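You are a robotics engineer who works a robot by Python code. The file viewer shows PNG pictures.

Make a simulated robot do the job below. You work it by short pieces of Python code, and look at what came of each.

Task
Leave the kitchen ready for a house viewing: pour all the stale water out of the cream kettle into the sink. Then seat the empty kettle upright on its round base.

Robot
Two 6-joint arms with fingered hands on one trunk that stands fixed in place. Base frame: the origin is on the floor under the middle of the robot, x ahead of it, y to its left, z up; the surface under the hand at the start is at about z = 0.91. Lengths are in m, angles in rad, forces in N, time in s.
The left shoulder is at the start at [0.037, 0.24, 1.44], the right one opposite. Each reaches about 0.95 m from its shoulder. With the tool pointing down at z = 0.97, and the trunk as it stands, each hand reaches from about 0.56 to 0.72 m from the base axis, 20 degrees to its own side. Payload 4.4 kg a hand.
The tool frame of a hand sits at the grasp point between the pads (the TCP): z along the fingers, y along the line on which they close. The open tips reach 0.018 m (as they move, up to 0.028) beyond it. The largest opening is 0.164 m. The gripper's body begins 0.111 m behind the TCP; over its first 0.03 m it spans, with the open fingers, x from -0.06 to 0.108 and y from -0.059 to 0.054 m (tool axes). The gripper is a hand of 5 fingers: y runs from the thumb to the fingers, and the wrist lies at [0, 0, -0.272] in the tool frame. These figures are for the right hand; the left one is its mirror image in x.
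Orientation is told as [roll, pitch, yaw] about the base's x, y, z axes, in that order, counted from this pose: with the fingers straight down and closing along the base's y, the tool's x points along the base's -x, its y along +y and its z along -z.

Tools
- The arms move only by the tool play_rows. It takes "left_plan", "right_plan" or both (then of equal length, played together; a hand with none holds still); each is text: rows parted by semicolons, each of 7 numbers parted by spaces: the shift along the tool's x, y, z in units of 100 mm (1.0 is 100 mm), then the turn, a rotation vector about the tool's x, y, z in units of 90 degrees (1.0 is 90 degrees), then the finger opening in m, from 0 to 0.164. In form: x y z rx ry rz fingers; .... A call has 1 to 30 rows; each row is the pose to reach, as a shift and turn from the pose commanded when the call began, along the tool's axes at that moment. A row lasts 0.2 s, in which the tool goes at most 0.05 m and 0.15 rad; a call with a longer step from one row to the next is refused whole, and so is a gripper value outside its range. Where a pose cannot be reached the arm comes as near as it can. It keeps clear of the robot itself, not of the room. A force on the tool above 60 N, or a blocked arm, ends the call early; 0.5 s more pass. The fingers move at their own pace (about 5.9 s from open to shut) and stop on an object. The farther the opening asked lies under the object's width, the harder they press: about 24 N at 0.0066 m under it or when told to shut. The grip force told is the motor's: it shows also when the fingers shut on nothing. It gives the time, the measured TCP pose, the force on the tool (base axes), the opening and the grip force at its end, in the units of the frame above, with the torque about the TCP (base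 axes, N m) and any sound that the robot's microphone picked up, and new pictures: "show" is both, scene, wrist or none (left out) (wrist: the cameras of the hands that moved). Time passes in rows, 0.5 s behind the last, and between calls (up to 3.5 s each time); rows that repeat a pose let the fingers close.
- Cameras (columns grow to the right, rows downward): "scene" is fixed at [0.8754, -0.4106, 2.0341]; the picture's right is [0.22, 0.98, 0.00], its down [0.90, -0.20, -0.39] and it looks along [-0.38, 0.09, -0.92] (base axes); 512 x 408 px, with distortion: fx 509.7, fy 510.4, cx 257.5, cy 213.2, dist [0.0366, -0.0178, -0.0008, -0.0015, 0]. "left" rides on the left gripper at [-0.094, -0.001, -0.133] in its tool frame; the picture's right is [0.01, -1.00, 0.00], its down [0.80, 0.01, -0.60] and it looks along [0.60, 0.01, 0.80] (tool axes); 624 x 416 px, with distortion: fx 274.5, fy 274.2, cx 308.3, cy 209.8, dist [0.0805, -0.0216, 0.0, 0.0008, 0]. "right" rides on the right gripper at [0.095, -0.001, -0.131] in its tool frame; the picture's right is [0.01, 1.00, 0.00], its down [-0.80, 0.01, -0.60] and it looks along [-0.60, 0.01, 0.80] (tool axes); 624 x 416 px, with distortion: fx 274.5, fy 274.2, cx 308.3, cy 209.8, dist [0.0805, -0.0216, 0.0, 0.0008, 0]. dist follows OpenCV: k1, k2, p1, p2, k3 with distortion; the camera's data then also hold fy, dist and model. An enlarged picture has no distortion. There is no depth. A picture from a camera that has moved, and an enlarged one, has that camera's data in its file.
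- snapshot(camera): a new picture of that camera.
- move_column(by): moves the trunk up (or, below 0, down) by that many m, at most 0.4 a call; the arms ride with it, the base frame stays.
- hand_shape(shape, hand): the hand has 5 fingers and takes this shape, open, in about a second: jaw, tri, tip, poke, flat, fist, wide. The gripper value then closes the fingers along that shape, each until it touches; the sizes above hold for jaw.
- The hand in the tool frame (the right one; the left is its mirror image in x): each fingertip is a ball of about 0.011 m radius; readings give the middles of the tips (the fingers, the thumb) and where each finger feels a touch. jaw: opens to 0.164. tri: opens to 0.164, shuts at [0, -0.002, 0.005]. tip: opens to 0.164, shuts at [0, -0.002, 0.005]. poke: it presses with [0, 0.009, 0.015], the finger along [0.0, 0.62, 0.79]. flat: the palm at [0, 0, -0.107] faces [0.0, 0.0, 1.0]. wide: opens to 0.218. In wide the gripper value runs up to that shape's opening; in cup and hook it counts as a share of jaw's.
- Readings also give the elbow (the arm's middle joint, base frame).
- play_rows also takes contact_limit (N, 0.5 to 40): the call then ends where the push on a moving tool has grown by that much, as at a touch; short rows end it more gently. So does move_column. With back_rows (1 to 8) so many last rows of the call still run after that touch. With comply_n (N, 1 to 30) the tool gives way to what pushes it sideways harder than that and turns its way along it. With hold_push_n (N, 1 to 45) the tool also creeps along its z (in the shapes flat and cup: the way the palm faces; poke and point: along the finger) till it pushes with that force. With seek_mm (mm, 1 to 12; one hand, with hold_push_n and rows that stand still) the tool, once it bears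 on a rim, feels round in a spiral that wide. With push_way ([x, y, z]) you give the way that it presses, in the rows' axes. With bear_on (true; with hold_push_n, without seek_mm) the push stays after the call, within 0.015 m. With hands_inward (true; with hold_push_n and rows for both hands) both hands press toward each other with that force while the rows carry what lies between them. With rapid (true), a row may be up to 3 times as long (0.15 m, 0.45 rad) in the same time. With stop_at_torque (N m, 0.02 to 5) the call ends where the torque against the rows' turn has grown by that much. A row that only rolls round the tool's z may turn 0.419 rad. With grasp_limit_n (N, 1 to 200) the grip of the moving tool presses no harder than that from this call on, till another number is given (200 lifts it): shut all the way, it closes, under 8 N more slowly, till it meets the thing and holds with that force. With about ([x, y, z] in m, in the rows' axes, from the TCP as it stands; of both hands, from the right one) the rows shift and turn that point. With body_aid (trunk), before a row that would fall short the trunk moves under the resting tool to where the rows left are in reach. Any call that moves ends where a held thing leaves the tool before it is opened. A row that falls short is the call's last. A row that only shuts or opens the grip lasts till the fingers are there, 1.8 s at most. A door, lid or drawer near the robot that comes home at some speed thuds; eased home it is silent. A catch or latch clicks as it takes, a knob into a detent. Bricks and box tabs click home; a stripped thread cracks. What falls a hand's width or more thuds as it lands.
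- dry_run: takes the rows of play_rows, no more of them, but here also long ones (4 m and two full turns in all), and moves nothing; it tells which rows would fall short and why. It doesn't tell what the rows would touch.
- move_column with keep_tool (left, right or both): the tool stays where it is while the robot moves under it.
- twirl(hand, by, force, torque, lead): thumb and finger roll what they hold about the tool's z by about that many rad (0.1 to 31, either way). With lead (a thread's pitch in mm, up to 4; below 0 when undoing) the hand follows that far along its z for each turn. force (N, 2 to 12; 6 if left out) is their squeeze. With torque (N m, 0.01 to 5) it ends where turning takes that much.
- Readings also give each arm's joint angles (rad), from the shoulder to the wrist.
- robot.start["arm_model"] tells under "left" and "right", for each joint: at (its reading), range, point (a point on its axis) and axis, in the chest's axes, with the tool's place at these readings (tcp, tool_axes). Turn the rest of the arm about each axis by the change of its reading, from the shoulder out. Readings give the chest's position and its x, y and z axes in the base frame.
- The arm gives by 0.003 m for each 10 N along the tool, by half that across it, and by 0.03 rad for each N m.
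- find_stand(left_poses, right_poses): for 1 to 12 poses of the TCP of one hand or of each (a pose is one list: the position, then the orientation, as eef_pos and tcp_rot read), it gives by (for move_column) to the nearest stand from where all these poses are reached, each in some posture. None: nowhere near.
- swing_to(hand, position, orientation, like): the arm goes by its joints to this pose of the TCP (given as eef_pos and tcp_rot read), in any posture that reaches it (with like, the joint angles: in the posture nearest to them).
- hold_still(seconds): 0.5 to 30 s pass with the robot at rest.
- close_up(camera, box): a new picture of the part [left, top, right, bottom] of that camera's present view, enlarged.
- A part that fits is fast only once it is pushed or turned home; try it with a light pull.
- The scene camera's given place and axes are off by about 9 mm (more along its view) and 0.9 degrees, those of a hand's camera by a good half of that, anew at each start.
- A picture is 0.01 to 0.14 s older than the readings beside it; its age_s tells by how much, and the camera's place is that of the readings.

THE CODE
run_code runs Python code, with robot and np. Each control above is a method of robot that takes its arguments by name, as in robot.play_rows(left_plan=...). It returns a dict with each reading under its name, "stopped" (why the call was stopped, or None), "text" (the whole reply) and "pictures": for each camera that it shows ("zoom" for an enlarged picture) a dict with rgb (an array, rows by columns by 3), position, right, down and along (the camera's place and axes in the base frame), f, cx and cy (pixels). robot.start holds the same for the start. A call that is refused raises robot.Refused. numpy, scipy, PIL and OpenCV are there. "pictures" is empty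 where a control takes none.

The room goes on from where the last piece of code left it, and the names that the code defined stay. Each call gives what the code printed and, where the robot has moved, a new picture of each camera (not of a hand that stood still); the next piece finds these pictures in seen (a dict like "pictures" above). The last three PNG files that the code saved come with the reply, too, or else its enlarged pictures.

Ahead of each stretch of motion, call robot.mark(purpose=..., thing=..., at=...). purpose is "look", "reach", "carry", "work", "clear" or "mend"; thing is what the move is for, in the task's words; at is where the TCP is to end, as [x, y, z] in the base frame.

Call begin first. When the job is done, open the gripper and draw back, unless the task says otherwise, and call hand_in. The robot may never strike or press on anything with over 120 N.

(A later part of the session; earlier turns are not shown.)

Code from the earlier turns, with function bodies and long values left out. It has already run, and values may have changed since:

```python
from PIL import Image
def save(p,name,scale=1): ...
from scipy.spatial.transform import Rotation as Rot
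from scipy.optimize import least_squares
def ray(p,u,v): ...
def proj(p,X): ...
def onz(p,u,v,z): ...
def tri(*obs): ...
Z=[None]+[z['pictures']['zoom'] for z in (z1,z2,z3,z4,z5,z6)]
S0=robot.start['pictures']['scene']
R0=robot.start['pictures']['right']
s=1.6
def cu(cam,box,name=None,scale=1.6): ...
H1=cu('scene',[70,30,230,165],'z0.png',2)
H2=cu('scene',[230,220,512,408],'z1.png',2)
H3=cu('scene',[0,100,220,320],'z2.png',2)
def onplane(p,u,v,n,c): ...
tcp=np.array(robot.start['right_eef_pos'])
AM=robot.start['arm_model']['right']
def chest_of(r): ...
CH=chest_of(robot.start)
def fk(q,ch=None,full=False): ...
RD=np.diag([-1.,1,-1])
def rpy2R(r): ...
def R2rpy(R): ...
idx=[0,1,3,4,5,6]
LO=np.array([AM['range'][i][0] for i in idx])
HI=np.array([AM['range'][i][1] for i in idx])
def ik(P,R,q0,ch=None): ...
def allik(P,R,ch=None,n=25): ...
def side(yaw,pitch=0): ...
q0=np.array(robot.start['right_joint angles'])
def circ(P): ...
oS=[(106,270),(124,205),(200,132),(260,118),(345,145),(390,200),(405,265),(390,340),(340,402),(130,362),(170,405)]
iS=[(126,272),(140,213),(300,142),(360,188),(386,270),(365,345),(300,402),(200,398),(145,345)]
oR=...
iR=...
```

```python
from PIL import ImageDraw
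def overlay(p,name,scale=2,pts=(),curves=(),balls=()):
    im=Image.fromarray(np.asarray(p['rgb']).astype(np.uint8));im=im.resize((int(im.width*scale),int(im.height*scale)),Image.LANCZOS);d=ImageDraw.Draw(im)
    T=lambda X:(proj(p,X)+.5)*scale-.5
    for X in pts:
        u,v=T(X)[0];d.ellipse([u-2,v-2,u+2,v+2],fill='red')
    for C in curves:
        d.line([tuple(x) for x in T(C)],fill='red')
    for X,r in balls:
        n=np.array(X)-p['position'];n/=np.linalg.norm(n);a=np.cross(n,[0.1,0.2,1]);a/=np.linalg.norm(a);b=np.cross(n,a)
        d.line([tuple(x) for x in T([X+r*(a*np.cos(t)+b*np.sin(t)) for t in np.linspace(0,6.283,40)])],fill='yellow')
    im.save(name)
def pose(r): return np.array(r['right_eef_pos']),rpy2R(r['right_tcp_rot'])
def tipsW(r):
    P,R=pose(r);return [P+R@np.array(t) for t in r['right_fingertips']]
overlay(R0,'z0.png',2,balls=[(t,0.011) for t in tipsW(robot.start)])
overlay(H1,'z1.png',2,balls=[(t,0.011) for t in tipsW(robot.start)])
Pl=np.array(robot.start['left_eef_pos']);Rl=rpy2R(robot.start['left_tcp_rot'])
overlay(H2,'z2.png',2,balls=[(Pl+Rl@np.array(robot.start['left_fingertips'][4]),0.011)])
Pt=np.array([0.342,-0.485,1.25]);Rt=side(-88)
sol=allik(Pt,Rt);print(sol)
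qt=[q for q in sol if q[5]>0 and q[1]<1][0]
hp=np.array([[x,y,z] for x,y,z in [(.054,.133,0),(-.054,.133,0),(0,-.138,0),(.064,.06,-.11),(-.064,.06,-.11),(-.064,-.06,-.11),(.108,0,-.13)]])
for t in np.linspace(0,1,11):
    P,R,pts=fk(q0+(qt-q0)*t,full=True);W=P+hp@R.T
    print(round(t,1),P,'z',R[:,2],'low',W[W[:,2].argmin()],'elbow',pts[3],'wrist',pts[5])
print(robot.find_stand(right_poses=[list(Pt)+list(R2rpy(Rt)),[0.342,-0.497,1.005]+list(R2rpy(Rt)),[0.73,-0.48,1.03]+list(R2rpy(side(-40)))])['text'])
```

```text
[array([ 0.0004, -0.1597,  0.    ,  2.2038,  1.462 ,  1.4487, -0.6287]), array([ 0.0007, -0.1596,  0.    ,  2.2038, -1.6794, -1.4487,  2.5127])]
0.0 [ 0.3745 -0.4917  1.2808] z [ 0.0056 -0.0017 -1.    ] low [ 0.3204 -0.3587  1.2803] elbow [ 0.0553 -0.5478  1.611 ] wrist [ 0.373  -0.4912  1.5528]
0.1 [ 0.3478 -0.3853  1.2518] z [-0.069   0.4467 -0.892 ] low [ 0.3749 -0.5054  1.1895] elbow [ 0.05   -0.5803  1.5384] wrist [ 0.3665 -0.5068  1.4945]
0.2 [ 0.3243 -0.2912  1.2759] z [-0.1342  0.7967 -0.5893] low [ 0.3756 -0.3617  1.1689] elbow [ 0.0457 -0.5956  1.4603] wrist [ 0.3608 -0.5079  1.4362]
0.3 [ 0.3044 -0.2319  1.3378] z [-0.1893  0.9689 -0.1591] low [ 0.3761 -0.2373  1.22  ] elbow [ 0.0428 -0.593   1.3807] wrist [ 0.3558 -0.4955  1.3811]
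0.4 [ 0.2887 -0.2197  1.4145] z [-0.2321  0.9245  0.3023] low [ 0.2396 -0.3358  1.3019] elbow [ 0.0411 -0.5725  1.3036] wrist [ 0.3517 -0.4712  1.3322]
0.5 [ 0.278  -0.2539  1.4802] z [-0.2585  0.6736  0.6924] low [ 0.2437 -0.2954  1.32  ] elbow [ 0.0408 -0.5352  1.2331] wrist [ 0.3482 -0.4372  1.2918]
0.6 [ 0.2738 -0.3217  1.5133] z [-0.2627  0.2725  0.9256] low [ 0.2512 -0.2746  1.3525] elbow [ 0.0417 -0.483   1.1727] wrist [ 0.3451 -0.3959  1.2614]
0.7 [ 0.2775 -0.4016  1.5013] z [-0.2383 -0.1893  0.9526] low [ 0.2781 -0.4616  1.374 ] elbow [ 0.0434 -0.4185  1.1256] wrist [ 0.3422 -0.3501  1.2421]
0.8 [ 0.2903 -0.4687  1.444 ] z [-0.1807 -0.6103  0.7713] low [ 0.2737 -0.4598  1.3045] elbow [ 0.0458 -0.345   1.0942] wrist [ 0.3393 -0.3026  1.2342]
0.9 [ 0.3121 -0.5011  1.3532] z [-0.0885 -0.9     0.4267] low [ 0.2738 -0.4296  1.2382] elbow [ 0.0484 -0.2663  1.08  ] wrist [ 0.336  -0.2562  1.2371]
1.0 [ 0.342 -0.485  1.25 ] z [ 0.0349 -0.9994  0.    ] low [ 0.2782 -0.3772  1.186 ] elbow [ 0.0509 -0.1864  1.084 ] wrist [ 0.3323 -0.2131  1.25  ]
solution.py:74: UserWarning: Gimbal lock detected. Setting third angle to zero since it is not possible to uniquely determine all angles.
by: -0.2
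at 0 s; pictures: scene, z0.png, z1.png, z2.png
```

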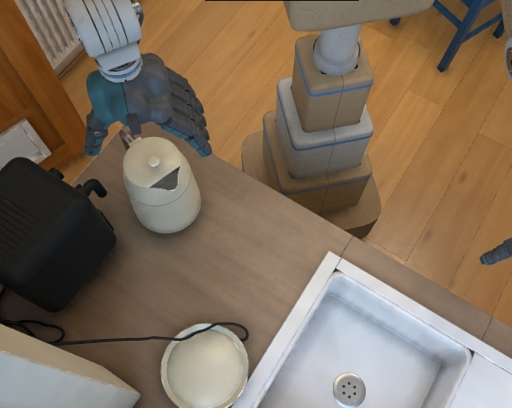

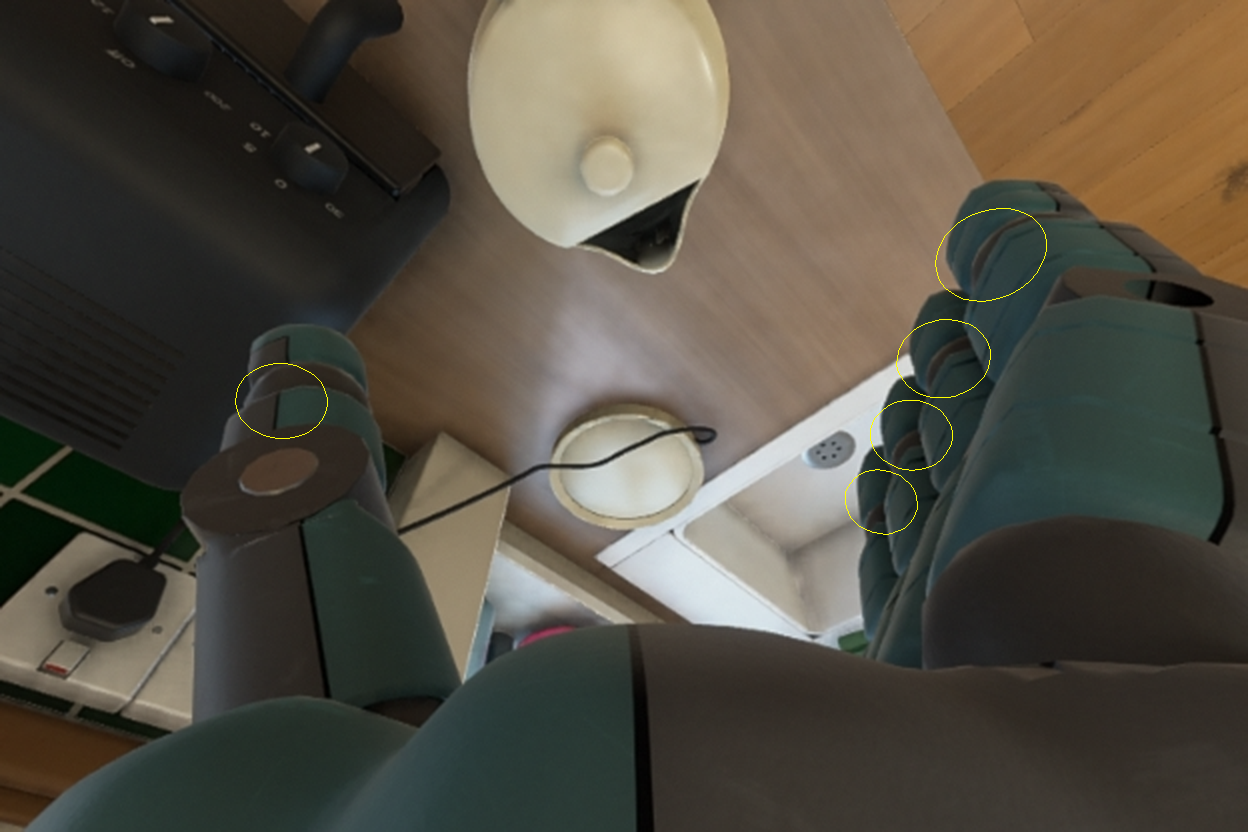

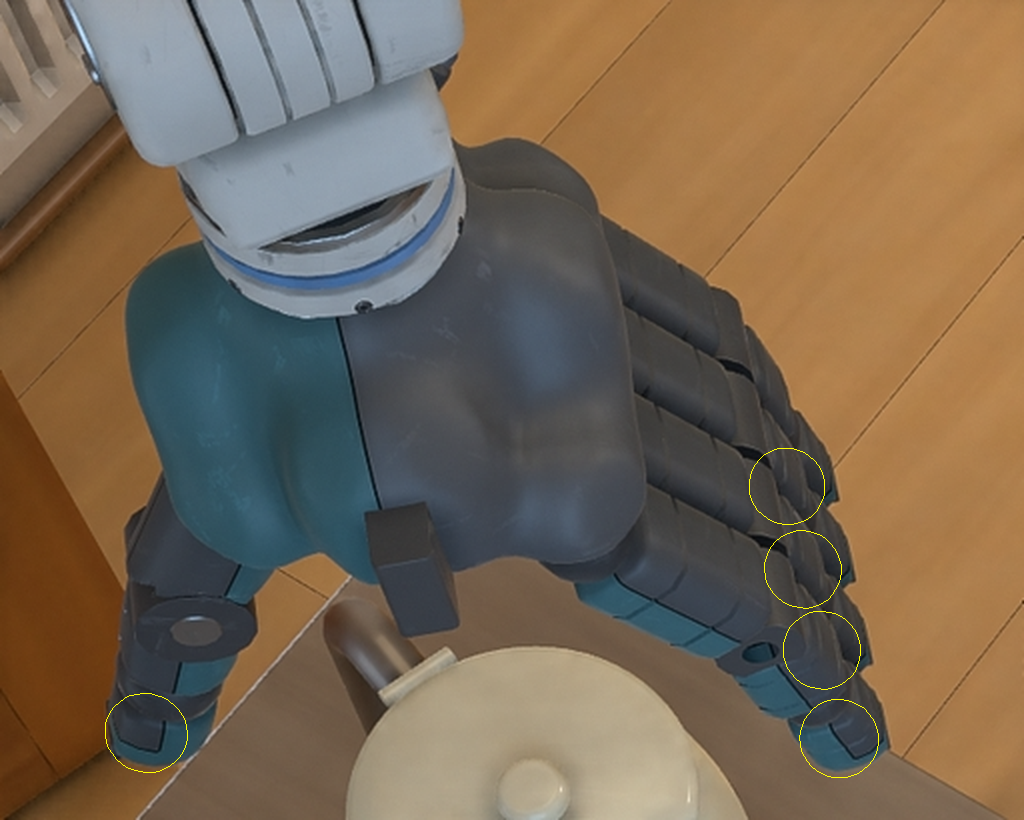

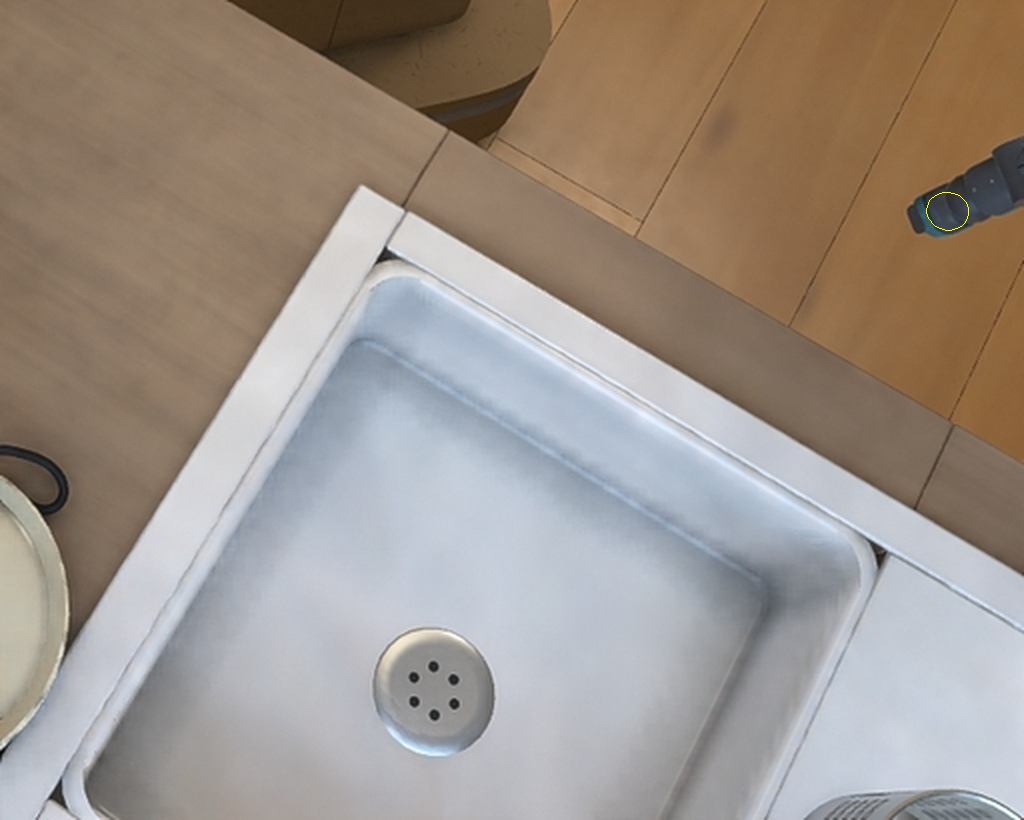

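```python
import warnings; warnings.filterwarnings('ignore')
def fs(*PR):
    r=robot.find_stand(right_poses=[[float(v) for v in list(P)+list(R2rpy(R))] for P,R in PR]);return r.get('by',r['text'])
def rows(P0,R0_,poses,g):
    out=[]
    for i,(P,R) in enumerate(poses):
        d=R0_.T@(np.array(P)-P0)/0.1;w=Rot.from_matrix(R0_.T@R).as_rotvec()/(np.pi/2)
        gi=g[i] if hasattr(g,'__len__') else g
        out.append(' '.join(f'{v:.5f}' for v in list(d)+list(w)+[gi]))
    return '; '.join(out)
Pc,Rc=pose(robot.start)
for name,P,R in [('above',Pt,Rt),('above2',[0.342,-0.5,1.25],side(-70,20)),('grasp',[0.342,-0.497,1.005],side(-88)),('grasp80',[0.342,-0.497,1.005],side(-80)),('grasp62',[0.342,-0.497,1.005],side(-62)),('place',[0.73,-0.48,1.03],side(-40)),('place20',[0.73,-0.48,1.03],side(-20)),('handle',[0.24,-0.56,1.02],side(28))]:
    print(name,fs((P,R)),'|',robot.dry_run(right_plan=rows(Pc,Rc,[(P,R)],0.164))['text'])
```

```text
above -0.1 | right hand would fall short: row 1 (row 1: joint 2 at its end (1 is at the shoulder); short by 0.042 m and 1.833 rad; the last pose is in reach with the trunk moved by -0.1 m; with body_aid the robot looks for a place from which the rows are in reach)
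right fingertips at the last pose, as now bent (base frame): [[0.244, -0.494, 1.294], [0.244, -0.494, 1.265], [0.244, -0.494, 1.237], [0.244, -0.494, 1.208], [0.433, -0.484, 1.252]]
above2 None | right hand would fall short: row 1 (row 1: joint 2 at its end (1 is at the shoulder); short by 0.038 m and 1.728 rad; the last pose is in reach with the trunk moved by 0.05 m; with body_aid the robot looks for a place from which the rows are in reach)
right fingertips at the last pose, as now bent (base frame): [[0.256, -0.55, 1.289], [0.253, -0.541, 1.262], [0.25, -0.532, 1.236], [0.247, -0.523, 1.208], [0.428, -0.469, 1.25]]
grasp 0.0 | right hand would fall short: row 1 (row 1: joint 2 at its end (1 is at the shoulder); short by 0.239 m and 1.833 rad; another posture of the arm reaches the last pose; with body_aid the robot looks for a place from which the rows are in reach)
right fingertips at the last pose, as now bent (base frame): [[0.245, -0.506, 1.049], [0.245, -0.506, 1.02], [0.245, -0.506, 0.992], [0.245, -0.506, 0.963], [0.434, -0.496, 1.007]]
grasp80 0.0 | right hand would fall short: row 1 (row 1: joint 2 at its end (1 is at the shoulder); short by 0.239 m and 1.92 rad; another posture of the arm reaches the last pose; with body_aid the robot looks for a place from which the rows are in reach)
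right fingertips at the last pose, as now bent (base frame): [[0.247, -0.519, 1.049], [0.247, -0.519, 1.02], [0.247, -0.519, 0.992], [0.247, -0.519, 0.963], [0.433, -0.483, 1.007]]
grasp62 0.0 | right hand would fall short: row 1 (row 1: joint 2 at its end (1 is at the shoulder); short by 0.237 m and 2.059 rad; another posture of the arm reaches the last pose; with body_aid the robot looks for a place from which the rows are in reach)
right fingertips at the last pose, as now bent (base frame): [[0.259, -0.545, 1.049], [0.259, -0.545, 1.02], [0.259, -0.545, 0.992], [0.259, -0.546, 0.963], [0.424, -0.454, 1.007]]
place -0.2 | right hand would fall short: row 1 (row 1: joint 2 at its end (1 is at the shoulder); short by 0.394 m and 2.443 rad; another posture of the arm reaches the last pose; with body_aid the robot looks for a place from which the rows are in reach)
right fingertips at the last pose, as now bent (base frame): [[0.671, -0.555, 1.076], [0.671, -0.555, 1.047], [0.671, -0.555, 1.019], [0.671, -0.555, 0.99], [0.79, -0.408, 1.033]]
place20 -0.2 | right hand would fall short: row 1 (row 1: joint 2 at its end (1 is at the shoulder); short by 0.392 m and 2.635 rad; another posture of the arm reaches the last pose; with body_aid the robot looks for a place from which the rows are in reach)
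right fingertips at the last pose, as now bent (base frame): [[0.7, -0.569, 1.076], [0.7, -0.569, 1.047], [0.7, -0.569, 1.019], [0.7, -0.569, 0.99], [0.762, -0.39, 1.033]]
handle -0.1 | right hand would fall short: row 1 (row 1: the arm can't take that pose from this posture; short by 0.285 m and 2.67 rad; another posture of the arm reaches the last pose; with body_aid the robot looks for a place from which the rows are in reach)
right fingertips at the last pose, as now bent (base frame): [[0.285, -0.637, 1.064], [0.285, -0.637, 1.035], [0.285, -0.637, 1.007], [0.286, -0.637, 0.978], [0.194, -0.472, 1.021]]
at 0 s; pictures: scene
```

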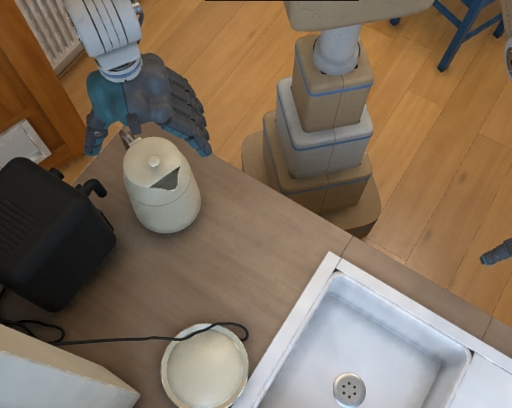

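```python
import re,time
def dr(P,R):
    t=robot.dry_run(right_plan=rows(Pc,Rc,[(P,R)],0.164))['text'].split('\n')[0]
    return 'OK' if 'short' not in t else ('other' if 'another posture' in t else (re.findall(r'moved by [-\d.]+',t) or ['no'])[0])
qg=np.array([-0.07,-0.04,0,1.5,1.5,1.55,0.1])
t0=time.time()
for yaw in (-88,-80,-65,-45):
  for (y,z) in [(-0.497,1.005),(-0.47,1.005),(-0.44,1.005),(-0.497,1.1),(-0.497,1.18),(-0.497,1.25),(-0.54,1.25)]:
    P=np.array([0.342,y,z]);R=side(yaw);q,e=ik(P,R,qg)
    print(yaw,y,z,np.round(q[idx],2),np.round(fk(q,full=True)[2][3],3),dr(P,R),fs((P,R)))
print(time.time()-t0)
```

```text
-88 -0.497 1.005 [-0.11 -0.07  1.54  1.49  1.51  0.13] [ 0.013 -0.218  1.079] other 0.0
-88 -0.47 1.005 [-0.11 -0.14  1.53  1.42  1.51  0.14] [ 0.014 -0.194  1.082] other 0.0
-88 -0.44 1.005 [-0.11 -0.21  1.52  1.35  1.52  0.16] [ 0.015 -0.168  1.086] moved by -0.65 None
-88 -0.497 1.1 [-0.13 -0.1   1.85  1.48  1.47 -0.15] [ 0.006 -0.206  1.08 ] other 0.0
-88 -0.497 1.18 [-0.09 -0.11  2.06  1.5   1.46 -0.4 ] [ 0.021 -0.203  1.08 ] other 0.0
-88 -0.497 1.25 [ 0.   -0.09  2.21  1.52  1.49 -0.64] [ 0.052 -0.21   1.081] other 0.0
-88 -0.54 1.25 [ 0.    0.14  2.2   1.7   1.63 -0.63] [ 0.051 -0.292  1.083] other 0.0
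-80 -0.497 1.005 [-0.21 -0.09  1.63  1.45  1.33  0.15] [-0.023 -0.21   1.082] other 0.0
-80 -0.47 1.005 [-0.22 -0.17  1.62  1.37  1.33  0.16] [-0.023 -0.184  1.086] moved by 0.05 None
-80 -0.44 1.005 [-0.22 -0.25  1.61  1.29  1.32  0.18] [-0.021 -0.155  1.091] no None
-80 -0.497 1.1 [-0.24 -0.14  1.94  1.49  1.28 -0.15] [-0.031 -0.194  1.085] moved by 0.05 0.0
-80 -0.497 1.18 [-0.2  -0.16  2.16  1.54  1.27 -0.41] [-0.016 -0.188  1.084] moved by -0.1 -0.1
-80 -0.497 1.25 [-0.1  -0.14  2.31  1.59  1.31 -0.66] [ 0.016 -0.193  1.082] moved by -0.05 0.0
-80 -0.54 1.25 [-0.1   0.13  2.31  1.79  1.5  -0.63] [ 0.014 -0.29   1.081] other 0.0
-65 -0.497 1.005 [-0.39 -0.08  1.76  1.4   1.01  0.22] [-0.086 -0.21   1.095] other 0.0
-65 -0.47 1.005 [-0.4  -0.17  1.76  1.31  0.99  0.24] [-0.084 -0.18   1.099] moved by 0.05 None
-65 -0.44 1.005 [-0.42 -0.26  1.75  1.2   0.98  0.27] [-0.081 -0.146  1.106] no None
-65 -0.497 1.1 [-0.43 -0.12  2.08  1.55  0.96 -0.11] [-0.096 -0.194  1.1  ] moved by 0.05 -0.6
-65 -0.497 1.18 [-0.4  -0.14  2.31  1.71  0.97 -0.43] [-0.084 -0.189  1.097] moved by -0.5 -0.5
-65 -0.497 1.25 [-0.3  -0.11  2.48  1.85  1.07 -0.71] [-0.054 -0.201  1.088] no 0.0
-65 -0.54 1.25 [-0.3   0.25  2.46  2.03  1.34 -0.59] [-0.062 -0.329  1.098] other 0.0
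-45 -0.497 1.005 [-0.58  0.07  1.85  1.33  0.68  0.43] [-0.153 -0.254  1.121] other 0.0
-45 -0.47 1.005 [-0.59 -0.03  1.86  1.23  0.65  0.45] [-0.152 -0.22   1.12 ] other 0.0
-45 -0.44 1.005 [-0.6  -0.14  1.87  1.09  0.62  0.49] [-0.149 -0.182  1.124] no None
-45 -0.497 1.1 [-0.64  0.1   2.18  1.7   0.66  0.01] [-0.174 -0.261  1.132] other 0.0
-45 -0.497 1.18 [-0.63  0.18  2.42  2.01  0.79 -0.32] [-0.175 -0.29   1.137] other 0.0
-45 -0.497 1.25 [-0.56  0.3   2.51  2.11  0.94 -0.42] [-0.154 -0.335  1.135] moved by 0.05 None
-45 -0.54 1.25 [-0.62  0.74  2.51  2.26  1.21 -0.14] [-0.151 -0.469  1.216] moved by 0.05 -0.6
13.19006633758545
at 0 s; pictures: scene
```

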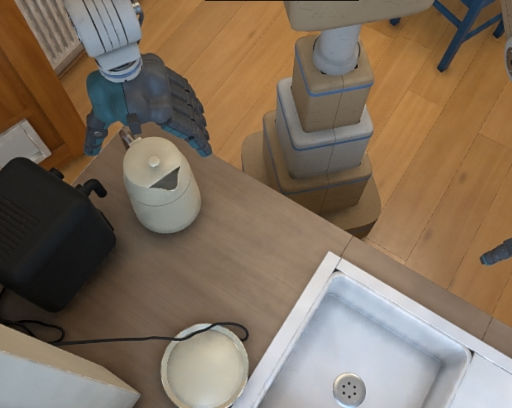

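```python
Pt=np.array([0.343,-0.500,1.25]);Rt=side(-88)
qt,_=ik(Pt,Rt,qg);print(qt)
def leg(a,b,n=12):
    F=[fk(a+(b-a)*t) for t in np.linspace(0,1,n)]
    P=np.array([f[0] for f in F]);L=np.linalg.norm(np.diff(P,axis=0),axis=1).sum()
    A=sum(Rot.from_matrix(F[i][1].T@F[i+1][1]).magnitude() for i in range(n-1))
    d=P[-1]-P[0];t=np.clip((P-P[0])@d/(d@d),0,1);dev=np.linalg.norm(P-P[0]-t[:,None]*d,axis=1).max()
    sink=min(P[0,2],P[-1,2])-P[:,2].min();low=min((f[0]+hp@f[1].T)[:,2].min() for f in F)
    return L,A,dev,sink,low
from scipy.optimize import minimize
def cost(x):
    q=np.zeros(7);q[idx]=x;c=0
    for l in (leg(q0,q),leg(q,qt)):
        c+=l[0]+0.15*l[1]+20*max(0,l[2]-0.14)+20*max(0,l[3]-0.02)+20*max(0,1.185-l[4])
    return c+5*max(0,0.4-q[5])+5*max(0,q[1]-0.85)+5*max(0,q[3]-2.35)
xm=((q0+qt)/2)[idx];xm[4]=0.4;xm[1]=0.8
o=minimize(cost,xm,method='Nelder-Mead',options=dict(maxfev=700));qm=np.zeros(7);qm[idx]=o.x
print(qm,leg(q0,qm),leg(qm,qt),leg(q0,qt))
for a,b in((q0,qm),(qm,qt)):
  for t in np.linspace(0,1,6):
    P,R,pts=fk(a+(b-a)*t,full=True);W=P+hp@R.T
    print(round(t,1),P,'z',R[:,2],'x',R[:,0],'low',W[W[:,2].argmin()],'elbow',pts[3])
# pour check
def pour_pose(lip,syaw,th,phi=-116,lipk=(0.07,0.11),zc=0.007):
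    Rk=Rot.from_euler('z',syaw,degrees=True).as_matrix()@Rot.from_euler('y',th,degrees=True).as_matrix()
    R=Rk@side(phi);c=np.array(lip)-Rk@np.array([lipk[0],0,lipk[1]]);return c-zc*R[:,2],R
q=qg
for th,lip in [(0,(0.8,-0.24,1.17)),(30,(0.81,-0.22,1.14)),(60,(0.82,-0.2,1.115)),(90,(0.82,-0.19,1.07)),(120,(0.82,-0.19,1.02)),(135,(0.82,-0.19,1.0))]:
    P,R=pour_pose(lip,92,th);q,e=ik(P,R,q);pts=fk(q,full=True)[2];print(th,P,q[idx],round(e,4),pts[3],pts[5])
```

```text
[ 0.0061 -0.0755  0.      2.2044  1.5295  1.4999 -0.6383]
[0.0913 0.8471 0.     1.11   0.3167 1.7349 0.6549] (np.float64(0.27433340408166834), 2.7602360909673567, np.float64(0.10650446596074123), np.float64(0.007917491557406287), np.float64(1.1864105965811185)) (np.float64(0.18911517759018842), 2.2409225680142657, np.float64(0.051529338101436686), np.float64(0.0), np.float64(1.1850086255295509)) (np.float64(0.9270622361969734), 5.26260260095088, np.float64(0.3259313328453723), np.float64(0.0), np.float64(1.1706034794328997))
0.0 [ 0.3745 -0.4917  1.2808] z [ 0.0056 -0.0017 -1.    ] x [-1.     -0.0011 -0.0056] low [ 0.3204 -0.3587  1.2803] elbow [ 0.0553 -0.5478  1.611 ]
0.2 [ 0.3798 -0.4345  1.2738] z [ 0.0099  0.4775 -0.8786] x [-0.9978 -0.0531 -0.0401] low [ 0.3889 -0.5556  1.2081] elbow [ 0.0501 -0.5827  1.5306]
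0.4 [ 0.3946 -0.394   1.3007] z [ 0.0638  0.8495 -0.5237] x [-0.9762 -0.0558 -0.2095] low [ 0.4232 -0.4664  1.1868] elbow [ 0.0506 -0.5962  1.4439]
0.6 [ 0.411  -0.3922  1.342 ] z [ 0.1294  0.9914 -0.0202] x [-0.899   0.1087 -0.4242] low [ 0.4687 -0.4022  1.217 ] elbow [ 0.0564 -0.5875  1.3566]
0.8 [ 0.4215 -0.4324  1.3662] z [0.1752 0.8552 0.4877] x [-0.7317  0.4446 -0.5168] low [ 0.3197 -0.4955  1.247 ] elbow [ 0.0668 -0.557   1.2744]
1.0 [ 0.4215 -0.4959  1.3454] z [0.1845 0.4864 0.854 ] x [-0.4631  0.8094 -0.361 ] low [ 0.3475 -0.4717  1.1954] elbow [ 0.0802 -0.5065  1.2028]
0.0 [ 0.4215 -0.4959  1.3454] z [0.1845 0.4864 0.854 ] x [-0.4631  0.8094 -0.361 ] low [ 0.3475 -0.4717  1.1954] elbow [ 0.0802 -0.5065  1.2028]
0.2 [ 0.3976 -0.4901  1.3646] z [0.0164 0.1057 0.9943] x [-0.2791  0.9553 -0.097 ] low [ 0.3653 -0.4007  1.2248] elbow [ 0.0769 -0.4593  1.1573]
0.4 [ 0.3722 -0.5033  1.3614] z [-0.0994 -0.318   0.9429] x [-0.1531  0.9412  0.3013] low [ 0.334  -0.5354  1.2299] elbow [ 0.0719 -0.4047  1.1213]
0.6 [ 0.3528 -0.5181  1.334 ] z [-0.1388 -0.6877  0.7126] x [-0.0833  0.7251  0.6836] low [ 0.3142 -0.4868  1.2024] elbow [ 0.0658 -0.3446  1.096 ]
0.8 [ 0.3432 -0.5194  1.2914] z [-0.0921 -0.9257  0.3668] x [-0.0415  0.3716  0.9275] low [ 0.2963 -0.4371  1.1874] elbow [ 0.0593 -0.2809  1.0823]
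1.0 [ 0.343 -0.5    1.25 ] z [ 0.0349 -0.9994  0.    ] x [ 0. -0.  1.] low [ 0.2792 -0.3922  1.186 ] elbow [ 0.0529 -0.216   1.0806]
0 [ 0.796  -0.3071  1.06  ] [0.5402 0.0323 0.8913 1.3752 0.5666 0.311 ] 0.0 [ 0.2327 -0.2341  1.1439] [ 0.5475 -0.1966  1.0601]
30 [ 0.8077 -0.3331  1.0782] [0.6643 0.1048 0.5284 0.7887 0.7483 0.5012] 0.0 [ 0.2712 -0.2509  1.1742] [ 0.5597 -0.2385  1.0187]
60 [ 0.8182 -0.3289  1.118 ] [0.8257 0.1682 0.1762 0.4337 0.9787 0.4061] 0.0016 [ 0.3142 -0.2597  1.2202] [ 0.5704 -0.2777  1.0164]
90 [ 0.8176 -0.3002  1.1369] [0.8207 0.213  0.1762 0.1534 1.028  0.1249] 0.0028 [ 0.3143 -0.2756  1.2224] [ 0.5707 -0.3082  1.0206]
120 [ 0.8159 -0.252   1.133 ] [ 0.8951  0.2336  0.0349 -0.1112  1.0937 -0.1962] 0.0003 [ 0.3312 -0.276   1.2457] [ 0.5738 -0.32    1.0295]
135 [ 0.8148 -0.2207  1.1251] [ 0.907   0.2289  0.0349 -0.2342  1.0613 -0.3748] 0.0062 [ 0.3336 -0.2732  1.2488] [ 0.5787 -0.3149  1.0349]
at 0 s; pictures: none, as the robot has not moved
```

```python
def cost(x):
    q=np.zeros(7);q[idx]=x;c=0
    for l in (leg(q0,q),leg(q,qt)):
        c+=l[0]+0.4*l[1]+20*max(0,l[2]-0.14)+20*max(0,l[3]-0.02)+20*max(0,1.185-l[4])
    return c+8*max(0,0.25-q[5])+5*max(0,q[1]-0.95)+5*max(0,q[3]-2.35)
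res=[]
for x0 in ([0,0.9,2.0,0.2,0.3,0.6],[-0.3,0.9,1.6,0.4,0.3,0.6]):
    o=minimize(cost,np.array(x0),method='Nelder-Mead',options=dict(maxfev=600,initial_simplex=np.vstack([x0,np.array(x0)+0.2*np.eye(6)])));qm=np.zeros(7);qm[idx]=o.x
    res.append((o.fun,qm));print(o.fun,qm,np.array(leg(q0,qm)),np.array(leg(qm,qt)))
qm=min(res,key=lambda a:a[0])[1]
for a,b in((q0,qm),(qm,qt)):
  for t in np.linspace(0,1,6):
    P,R,pts=fk(a+(b-a)*t,full=True);W=P+hp@R.T
    print(round(t,1),P,'z',R[:,2],'x',R[:,0],'low',W[W[:,2].argmin()],'elbow',pts[3],'wr',pts[5])
```

```text
2.4533087888215497 [0.3029 0.8896 0.     0.8073 0.0919 1.7279 0.4436] [0.2158 2.5361 0.0649 0.     1.185 ] [0.2604 2.4066 0.0709 0.     1.185 ]
2.453070721300745 [0.0083 0.9472 0.     1.1342 0.2423 1.4083 0.5489] [0.2765 2.4765 0.1028 0.0105 1.1851] [0.2584 2.3191 0.0818 0.     1.1851]
0.0 [ 0.3745 -0.4917  1.2808] z [ 0.0056 -0.0017 -1.    ] x [-1.     -0.0011 -0.0056] low [ 0.3204 -0.3587  1.2803] elbow [ 0.0553 -0.5478  1.611 ] wr [ 0.373  -0.4912  1.5528]
0.2 [ 0.3931 -0.4401  1.2708] z [ 0.0604  0.4511 -0.8904] x [-0.9948 -0.0457 -0.0907] low [ 0.4043 -0.5631  1.2092] elbow [ 0.05   -0.5808  1.5369] wr [ 0.3766 -0.5627  1.513 ]
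0.4 [ 0.4213 -0.4078  1.2898] z [ 0.1745  0.7973 -0.5778] x [-0.9598  0.0069 -0.2805] low [ 0.4516 -0.491   1.184 ] elbow [ 0.0473 -0.5958  1.4571] wr [ 0.3737 -0.6246  1.447 ]
0.6 [ 0.4515 -0.4119  1.3201] z [ 0.3155  0.9391 -0.1359] x [-0.8564  0.2201 -0.4671] low [ 0.5079 -0.4483  1.1995] elbow [ 0.0471 -0.592   1.3759] wr [ 0.3656 -0.6673  1.3571]
0.8 [ 0.4755 -0.4554  1.3357] z [0.449  0.8348 0.3186] x [-0.6529  0.5499 -0.521 ] low [ 0.5597 -0.459   1.2264] elbow [ 0.0492 -0.5696  1.2977] wr [ 0.3532 -0.6824  1.2491]
1.0 [ 0.4858 -0.5244  1.3123] z [0.5457 0.5123 0.6631] x [-0.3449  0.8585 -0.3795] low [ 0.3776 -0.4983  1.1851] elbow [ 0.0534 -0.5297  1.2268] wr [ 0.3373 -0.6637  1.1319]
0.0 [ 0.4858 -0.5244  1.3123] z [0.5457 0.5123 0.6631] x [-0.3449  0.8585 -0.3795] low [ 0.3776 -0.4983  1.1851] elbow [ 0.0534 -0.5297  1.2268] wr [ 0.3373 -0.6637  1.1319]
0.2 [ 0.4544 -0.4949  1.3509] z [0.3252 0.2029 0.9236] x [-0.188   0.9711 -0.1472] low [ 0.3918 -0.4164  1.2149] elbow [ 0.0535 -0.4818  1.1728] wr [ 0.3658 -0.55    1.0997]
0.4 [ 0.4144 -0.4991  1.3662] z [ 0.1262 -0.2158  0.9683] x [-0.0712  0.9715  0.2259] low [ 0.4644 -0.5317  1.2388] elbow [ 0.0535 -0.4239  1.1296] wr [ 0.3799 -0.4403  1.1029]
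0.6 [ 0.3778 -0.5151  1.3484] z [-0.0051 -0.6224  0.7827] x [-0.0161  0.7826  0.6223] low [ 0.3194 -0.4973  1.2217] elbow [ 0.0534 -0.3584  1.0991] wr [ 0.379  -0.3458  1.1355]
0.8 [ 0.353  -0.5202  1.3035] z [-0.0382 -0.9049  0.4238] x [-0.0051  0.4243  0.9055] low [ 0.2976 -0.4459  1.1977] elbow [ 0.0532 -0.2881  1.0826] wr [ 0.3632 -0.274   1.1883]
1.0 [ 0.343 -0.5    1.25 ] z [ 0.0349 -0.9994  0.    ] x [ 0. -0.  1.] low [ 0.2792 -0.3922  1.186 ] elbow [ 0.0529 -0.216   1.0806] wr [ 0.3333 -0.2281  1.25  ]
at 0 s; pictures: none, as the robot has not moved
```

```python
best=[]
for q1 in (-0.2,0.0):
 for q2 in (0.5,0.7,0.9):
  for q4 in (1.8,2.05):
   for q5 in (-0.1,0.3,0.7):
    for q6 in (0.3,0.55,0.8):
     for q7 in (0.1,0.5,0.9):
      q=np.array([q1,q2,0,q4,q5,q6,q7]);a=leg(q0,q,7);b=leg(q,qt,7)
      if max(a[2],b[2])<0.16 and max(a[3],b[3])<0.035 and min(a[4],b[4])>1.175: best.append((a[0]+b[0]+0.4*(a[1]+b[1]),q,np.array(a),np.array(b)))
best.sort(key=lambda a:a[0])
for b in best[:6]: print(b)
qm=best[0][1]
for a,b in((q0,qm),(qm,qt)):
  for t in np.linspace(0,1,6):
    P,R,pts=fk(a+(b-a)*t,full=True);W=P+hp@R.T
    print(round(t,1),P,'z',R[:,2],'x',R[:,0],'low',W[W[:,2].argmin()],'elbow',pts[3],'wr',pts[5])
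```

```text
(np.float64(2.7182542899903055), array([0. , 0.9, 0. , 1.8, 0.3, 0.8, 0.5]), array([0.3991, 2.4938, 0.1227, 0.0199, 1.185 ]), array([0.4133, 2.2707, 0.1197, 0.    , 1.186 ]))
(np.float64(2.7284605705266887), array([0.  , 0.7 , 0.  , 1.8 , 0.3 , 0.55, 0.5 ]), array([0.4073, 2.5983, 0.1163, 0.0231, 1.1801]), array([0.4276, 2.1357, 0.1294, 0.    , 1.186 ]))
(np.float64(2.730555847694682), array([0. , 0.7, 0. , 1.8, 0.3, 0.8, 0.1]), array([0.406 , 2.7431, 0.1228, 0.025 , 1.181 ]), array([0.3923, 2.0874, 0.1142, 0.    , 1.186 ]))
(np.float64(2.7332351787713662), array([0. , 0.9, 0. , 1.8, 0.3, 0.8, 0.9]), array([0.3991, 2.47  , 0.1227, 0.0199, 1.1799]), array([0.4134, 2.332 , 0.1197, 0.    , 1.186 ]))
(np.float64(2.7394490403816394), array([0.  , 0.9 , 0.  , 1.8 , 0.3 , 0.55, 0.5 ]), array([0.402 , 2.4255, 0.1186, 0.0181, 1.1913]), array([0.4431, 2.3104, 0.1325, 0.    , 1.186 ]))
(np.float64(2.739612095851375), array([0.  , 0.5 , 0.  , 1.8 , 0.3 , 0.55, 0.1 ]), array([0.4141, 2.7848, 0.113 , 0.028 , 1.1778]), array([0.4141, 1.9937, 0.1236, 0.    , 1.186 ]))
0.0 [ 0.3745 -0.4917  1.2808] z [ 0.0056 -0.0017 -1.    ] x [-1.     -0.0011 -0.0056] low [ 0.3204 -0.3587  1.2803] elbow [ 0.0553 -0.5478  1.611 ] wr [ 0.373  -0.4912  1.5528]
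0.2 [ 0.3932 -0.3879  1.262 ] z [ 0.0841  0.4945 -0.8651] x [-0.9799 -0.1166 -0.162 ] low [ 0.4181 -0.5067  1.1965] elbow [ 0.0498 -0.5818  1.5337] wr [ 0.3702 -0.5224  1.4973]
0.4 [ 0.4197 -0.3096  1.2965] z [ 0.1861  0.8417 -0.5069] x [-0.9141 -0.0408 -0.4033] low [ 0.4694 -0.3839  1.1913] elbow [ 0.0467 -0.5962  1.4504] wr [ 0.3691 -0.5386  1.4344]
0.6 [ 0.4509 -0.2787  1.3566] z [ 0.2984  0.9535 -0.0411] x [-0.7991  0.2261 -0.557 ] low [ 0.5229 -0.3061  1.2421] elbow [ 0.0459 -0.5903  1.3659] wr [ 0.3696 -0.538   1.3678]
0.8 [ 0.4842 -0.2965  1.4085] z [0.4121 0.8221 0.3928] x [-0.6436  0.5678 -0.5132] low [ 0.3611 -0.3421  1.302 ] elbow [ 0.0475 -0.5643  1.2853] wr [ 0.372  -0.5201  1.3017]
1.0 [ 0.5183 -0.345   1.4251] z [0.5233 0.5151 0.6789] x [-0.4666  0.8398 -0.2775] low [ 0.3999 -0.3213  1.3068] elbow [ 0.0509 -0.5197  1.2132] wr [ 0.3758 -0.485   1.2404]
0.0 [ 0.5183 -0.345   1.4251] z [0.5233 0.5151 0.6789] x [-0.4666  0.8398 -0.2775] low [ 0.3999 -0.3213  1.3068] elbow [ 0.0509 -0.5197  1.2132] wr [ 0.3758 -0.485   1.2404]
0.2 [ 0.467  -0.3654  1.4648] z [0.3507 0.2233 0.9095] x [-0.4012  0.9133 -0.0696] low [ 0.3781 -0.2958  1.339 ] elbow [ 0.0513 -0.4718  1.1637] wr [ 0.3715 -0.4261  1.2174]
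0.4 [ 0.4192 -0.4172  1.4707] z [ 0.1985 -0.1804  0.9634] x [-0.3141  0.9194  0.2369] low [ 0.4732 -0.4353  1.342 ] elbow [ 0.0517 -0.4152  1.1245] wr [ 0.3651 -0.3681  1.2087]
0.6 [ 0.3806 -0.4745  1.4313] z [ 0.088  -0.589   0.8034] x [-0.2208  0.7749  0.5923] low [ 0.3268 -0.4731  1.3013] elbow [ 0.0521 -0.3521  1.0969] wr [ 0.3565 -0.3143  1.2128]
0.8 [ 0.355  -0.5091  1.3512] z [ 0.0326 -0.8898  0.4553] x [-0.1211  0.4486  0.8855] low [ 0.2996 -0.445   1.2389] elbow [ 0.0526 -0.2848  1.0821] wr [ 0.3459 -0.2671  1.2274]
1.0 [ 0.343 -0.5    1.25 ] z [ 0.0349 -0.9994  0.    ] x [ 0. -0.  1.] low [ 0.2792 -0.3922  1.186 ] elbow [ 0.0529 -0.216   1.0806] wr [ 0.3333 -0.2281  1.25  ]
at 0 s; pictures: none, as the robot has not moved
```

```python
qm=np.array([0.15,0.9,0,1.8,0.3,0.55,0.5]);print(np.array(leg(q0,qm)),np.array(leg(qm,qt)))
Pm,Rm=fk(qm)
U,_,Vt=np.linalg.svd(Rm);Rm=U@Vt
fl=lambda a:[float(v) for v in a]
def brief(r):
    print('stopped',r['stopped'],'t',r['time_s'])
    for k,v in r.items():
        if k.startswith('right_') or 'sound' in k or k=='chest position': print(' ',k,v)
robot.mark(purpose='reach',thing='cream kettle',at=[0.343,-0.498,1.005])
r1=robot.swing_to(hand='right',position=fl(Pm),orientation=fl(R2rpy(Rm)),like=fl(qm));brief(r1)
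S1=robot.snapshot(camera='scene')['pictures']['scene'];save(S1,'z0.png',2)
if r1['stopped'] is None and np.abs(np.array(r1['right_joint angles'])-qm).max()<0.3:
    r2=robot.swing_to(hand='right',position=fl(Pt),orientation=fl(R2rpy(Rt)),like=fl(qt));brief(r2)
    r3=robot.hand_shape(shape='wide',hand='right');print(r3['text'])
```

```text
[0.4415 2.4693 0.1216 0.0109 1.2078] [0.4695 2.2931 0.1176 0.     1.186 ]
Traceback (most recent call last):
  File "code13", line 11, in <module>
    r1=robot.swing_to(hand='right',position=fl(Pm),orientation=fl(R2rpy(Rm)),like=fl(qm));brief(r1)
Refused: it found no way there; nothing moved
at 0 s; pictures: scene
```

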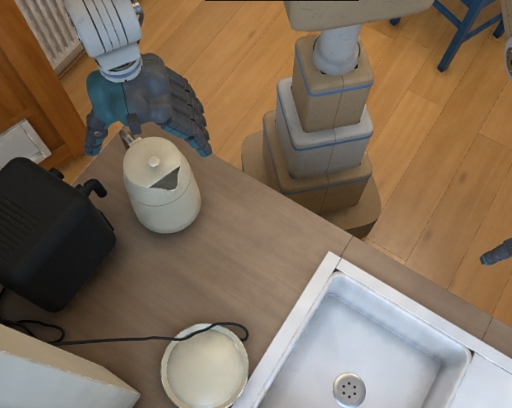

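```python
print(Pm,R2rpy(Rm),fs((Pm,Rm)),robot.dry_run(right_plan=rows(Pc,Rc,[(Pm,Rm)],0.164))['text'])
print(allik(Pm,Rm))
for q in ([0.15,0.6,0,1.8,0.3,0.55,0.5],[0.0,0.9,0,1.8,0.3,0.8,0.5],[0.15,0.6,0,1.8,0.5,0.8,0.3]):
    P,R=fk(np.array(q));print(q,P,fs((P,R)),robot.dry_run(right_plan=rows(Pc,Rc,[(P,R)],0.164))['text'].split('\n')[0])
r=robot.dry_run(right_plan=rows(Pc,Rc,[(Pc+[0,0,0.02],Rc)],0.164));print(r)
```

```text
[ 0.5799 -0.3417  1.4678] [ 2.2934 -0.2635 -1.1458] 0.0 right hand would fall short: row 1 (row 1: the arm can't take that pose from this posture; short by 0.305 m and 2.251 rad; another posture of the arm reaches the last pose; with body_aid the robot looks for a place from which the rows are in reach)
right fingertips at the last pose, as now bent (base frame): [[0.497, -0.308, 1.53], [0.509, -0.333, 1.538], [0.52, -0.358, 1.545], [0.531, -0.384, 1.553], [0.642, -0.329, 1.403]]
[array([0.15, 0.9 , 0.  , 1.8 , 0.3 , 0.55, 0.5 ]), array([ 0.1501,  0.8998,  0.    ,  1.7997, -2.8417, -0.55  , -2.6416])]
[0.15, 0.6, 0, 1.8, 0.3, 0.55, 0.5] [ 0.584  -0.3229  1.4335] 0.0 right hand would fall short: row 1 (row 1: the arm can't take that pose from this posture; short by 0.298 m and 2.461 rad; another posture of the arm reaches the last pose; with body_aid the robot looks for a place from which the rows are in reach)
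[0.0, 0.9, 0, 1.8, 0.3, 0.8, 0.5] [ 0.5183 -0.345   1.4251] 0.0 right hand would fall short: row 1 (row 1: the arm can't take that pose from this posture; short by 0.245 m and 2.286 rad; another posture of the arm reaches the last pose; with body_aid the robot looks for a place from which the rows are in reach)
[0.15, 0.6, 0, 1.8, 0.5, 0.8, 0.3] [ 0.5294 -0.3537  1.4758] 0.0 right hand would fall short: row 1 (row 1: the arm can't take that pose from this posture; short by 0.279 m and 2.705 rad; another posture of the arm reaches the last pose; with body_aid the robot looks for a place from which the rows are in reach)
{'stopped': None, 'text': 'every row is in reach\nright fingertips at the last pose, as now bent (base frame): [[0.333, -0.401, 1.291], [0.362, -0.401, 1.291], [0.39, -0.401, 1.292], [0.419, -0.401, 1.292], [0.376, -0.59, 1.295]]', 'every row is in reach': '', 'right fingertips at the last pose, as now bent (base frame)': [[0.333, -0.401, 1.291], [0.362, -0.401, 1.291], [0.39, -0.401, 1.292], [0.419, -0.401, 1.292], [0.376, -0.59, 1.295]], 'pictures': {}}
at 0 s; pictures: scene
```

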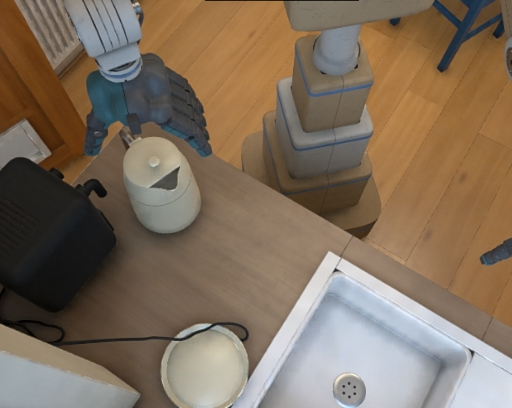

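```python
def ortho(R):
    U,_,Vt=np.linalg.svd(R);return U@Vt
r1=None
for q in ([0.15,0.6,0,1.8,0.3,0.45,0.9],[0.3,0.7,0,1.8,0.3,0.45,0.9],[0.3,0.7,0,1.8,0.0,0.4,1.2],[0.4,0.6,0,1.8,-0.3,0.35,1.4]):
    q=np.array(q);P,R=fk(q);l=np.array(leg(q0,q));print(q,P,l,np.array(leg(q,qt)))
    if l[4]<1.18: continue
    try:
        r1=robot.swing_to(hand='right',position=fl(P),orientation=fl(R2rpy(ortho(R))),like=fl(q));brief(r1);qm=q;break
    except robot.Refused as e: print('refused',e)
```

```text
[0.15 0.6  0.   1.8  0.3  0.45 0.9 ] [ 0.6047 -0.327   1.4164] [0.4473 2.741  0.1157 0.0158 1.1888] [0.4644 2.1115 0.1209 0.     1.186 ]
refused it found no way there; nothing moved
[0.3  0.7  0.   1.8  0.3  0.45 0.9 ] [ 0.605  -0.3104  1.5117] [0.4831 2.6755 0.119  0.0092 1.2115] [0.498  2.1816 0.1059 0.     1.186 ]
refused it found no way there; nothing moved
[0.3 0.7 0.  1.8 0.  0.4 1.2] [ 0.6172 -0.2865  1.4876] [0.4537 2.5265 0.0996 0.0105 1.2055] [0.547  2.4085 0.134  0.     1.186 ]
refused it found no way there; nothing moved
[ 0.4   0.6   0.    1.8  -0.3   0.35  1.4 ] [ 0.6313 -0.2412  1.5126] [0.4767 2.4945 0.0895 0.0102 1.2079] [0.6088 2.5265 0.1474 0.     1.186 ]
refused it found no way there; nothing moved
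at 0 s; pictures: scene
```

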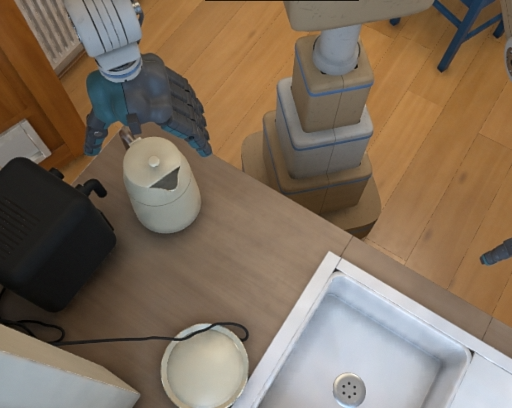

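```python
qm=np.array([0.15,0.9,0,1.8,0.3,0.55,0.5])
for f_ in (0.9,0.8,0.7,0.55,0.4,0.25):
    q=q0+(qm-q0)*f_;P,R=fk(q);print(f_,q,P,np.array(leg(q0,q)))
    try:
        r1=robot.swing_to(hand='right',position=fl(P),orientation=fl(R2rpy(ortho(R))),like=fl(q));brief(r1);break
    except robot.Refused as e: print('refused',e)
```

```text
0.9 [0.1282 1.0205 0.     1.809  0.162  0.6292 0.6331] [ 0.558  -0.3221  1.4673] [0.4123 2.279  0.1099 0.0105 1.2076]
refused it found no way there; nothing moved
0.8 [0.1064 1.141  0.     1.818  0.024  0.7084 0.7662] [ 0.537  -0.3024  1.4549] [0.3811 2.0743 0.0957 0.0105 1.2087]
refused it found no way there; nothing moved
0.7 [ 0.0846  1.2615  0.      1.827  -0.114   0.7876  0.8993] [ 0.5167 -0.2873  1.4314] [0.3467 1.8552 0.0797 0.0112 1.2075]
refused it found no way there; nothing moved
0.55 [ 0.0519  1.4423  0.      1.8405 -0.321   0.9064  1.0989] [ 0.4863 -0.2823  1.3815] [0.2878 1.5011 0.0547 0.0112 1.2076]
stopped None t 3.0
  right_eef_pos [0.4863, -0.2815, 1.3812]
  right_tcp_rot [1.424, -0.655, -0.312]
  right_ft_force [0.0, -0.3, -0.2]
  right_wrist_torque [0.01, -0.01, -0.02]
  right_finger_gap 0.164
  right_grip_force 0.0
  right_shape jaw
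  right_fingertips [[0.0434, 0.0934, 0.0074], [0.014, 0.0929, 0.0069], [-0.0137, 0.0934, 0.0072], [-0.0432, 0.0929, 0.0072], [-0.0004, -0.0963, 0.0041]]
  right_joint angles [0.007, 1.506, 0.0, 1.871, -0.229, 0.876, 1.031]
  right_elbow [0.0531, -0.5961, 1.4103]
  chest position [0.0085, -0.0033, 1.4316]
at 3 s; pictures: scene, right
```

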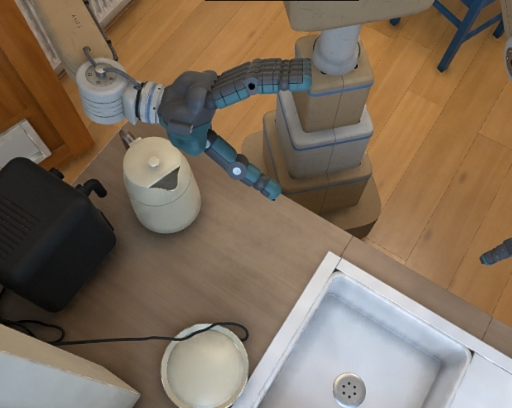

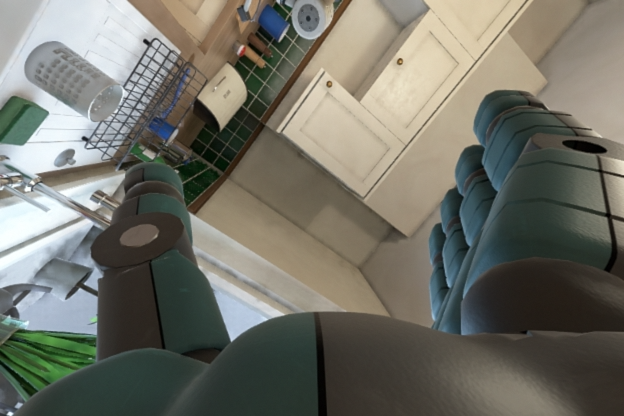

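```python
S1=seen['scene'];R1=seen['right'];rA=r1
T1=cu('right',[0,90,220,300],'z0.png',2)
q1_=np.array(r1['right_joint angles'])
print(np.array(leg(q1_,qt)))
for q in ([0.0,0.7,0,2.0,0.7,0.5,0.2],[0.0,0.5,0,2.0,1.0,0.5,-0.1],[0.0,0.3,0,2.1,1.2,0.7,-0.3],[0.0,0.7,0,2.0,0.65,1.15,0.2]):
    q=np.array(q);P,R,pts=fk(q,full=True);print(q,P,pts[5],np.array(leg(q1_,q)),np.array(leg(q,qt)))
for uv in [(0,172),(30,187),(108,222),(48,210),(97,196)]:
    print(uv,onplane(R1,*uv,[1,1,0],0.66),onplane(R1,*uv,[1,-1,0],1.32))
```

```text
[0.6115 3.387  0.2029 0.     1.186 ]
[0.  0.7 0.  2.  0.7 0.5 0.2] [ 0.5364 -0.3428  1.4441] [ 0.3605 -0.401   1.2448] [0.1477 1.3072 0.0444 0.     1.2781] [0.3986 1.9053 0.1002 0.     1.186 ]
[ 0.   0.5  0.   2.   1.   0.5 -0.1] [ 0.5486 -0.3784  1.4129] [ 0.3605 -0.3605  1.2172] [0.2086 1.6343 0.0695 0.     1.2752] [0.3391 1.5671 0.0742 0.     1.186 ]
[ 0.   0.3  0.   2.1  1.2  0.7 -0.3] [ 0.4961 -0.415   1.4278] [ 0.3482 -0.3063  1.2271] [0.273  2.0321 0.0949 0.     1.2781] [0.2687 1.1593 0.0425 0.     1.186 ]
[0.   0.7  0.   2.   0.65 1.15 0.2 ] [ 0.3797 -0.3703  1.5145] [ 0.3605 -0.401   1.2448] [0.2377 1.59   0.0627 0.     1.2781] [0.3432 1.7504 0.0732 0.     1.186 ]
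(0, 172) [ 0.8989 -0.2389  1.081 ] [ 1.1458 -0.1742  0.9626]
(30, 187) [ 0.898  -0.238   1.1189] [ 1.1482 -0.1718  1.0165]
(108, 222) [ 0.8913 -0.2313  1.226 ] [ 1.1657 -0.1543  1.1681]
(48, 210) [ 0.9116 -0.2516  1.1525] [ 1.1161 -0.2039  1.0834]
(97, 196) [ 0.8707 -0.2107  1.1936] [ 1.2282 -0.0918  1.092 ]
at 3 s; pictures: z0.png
```

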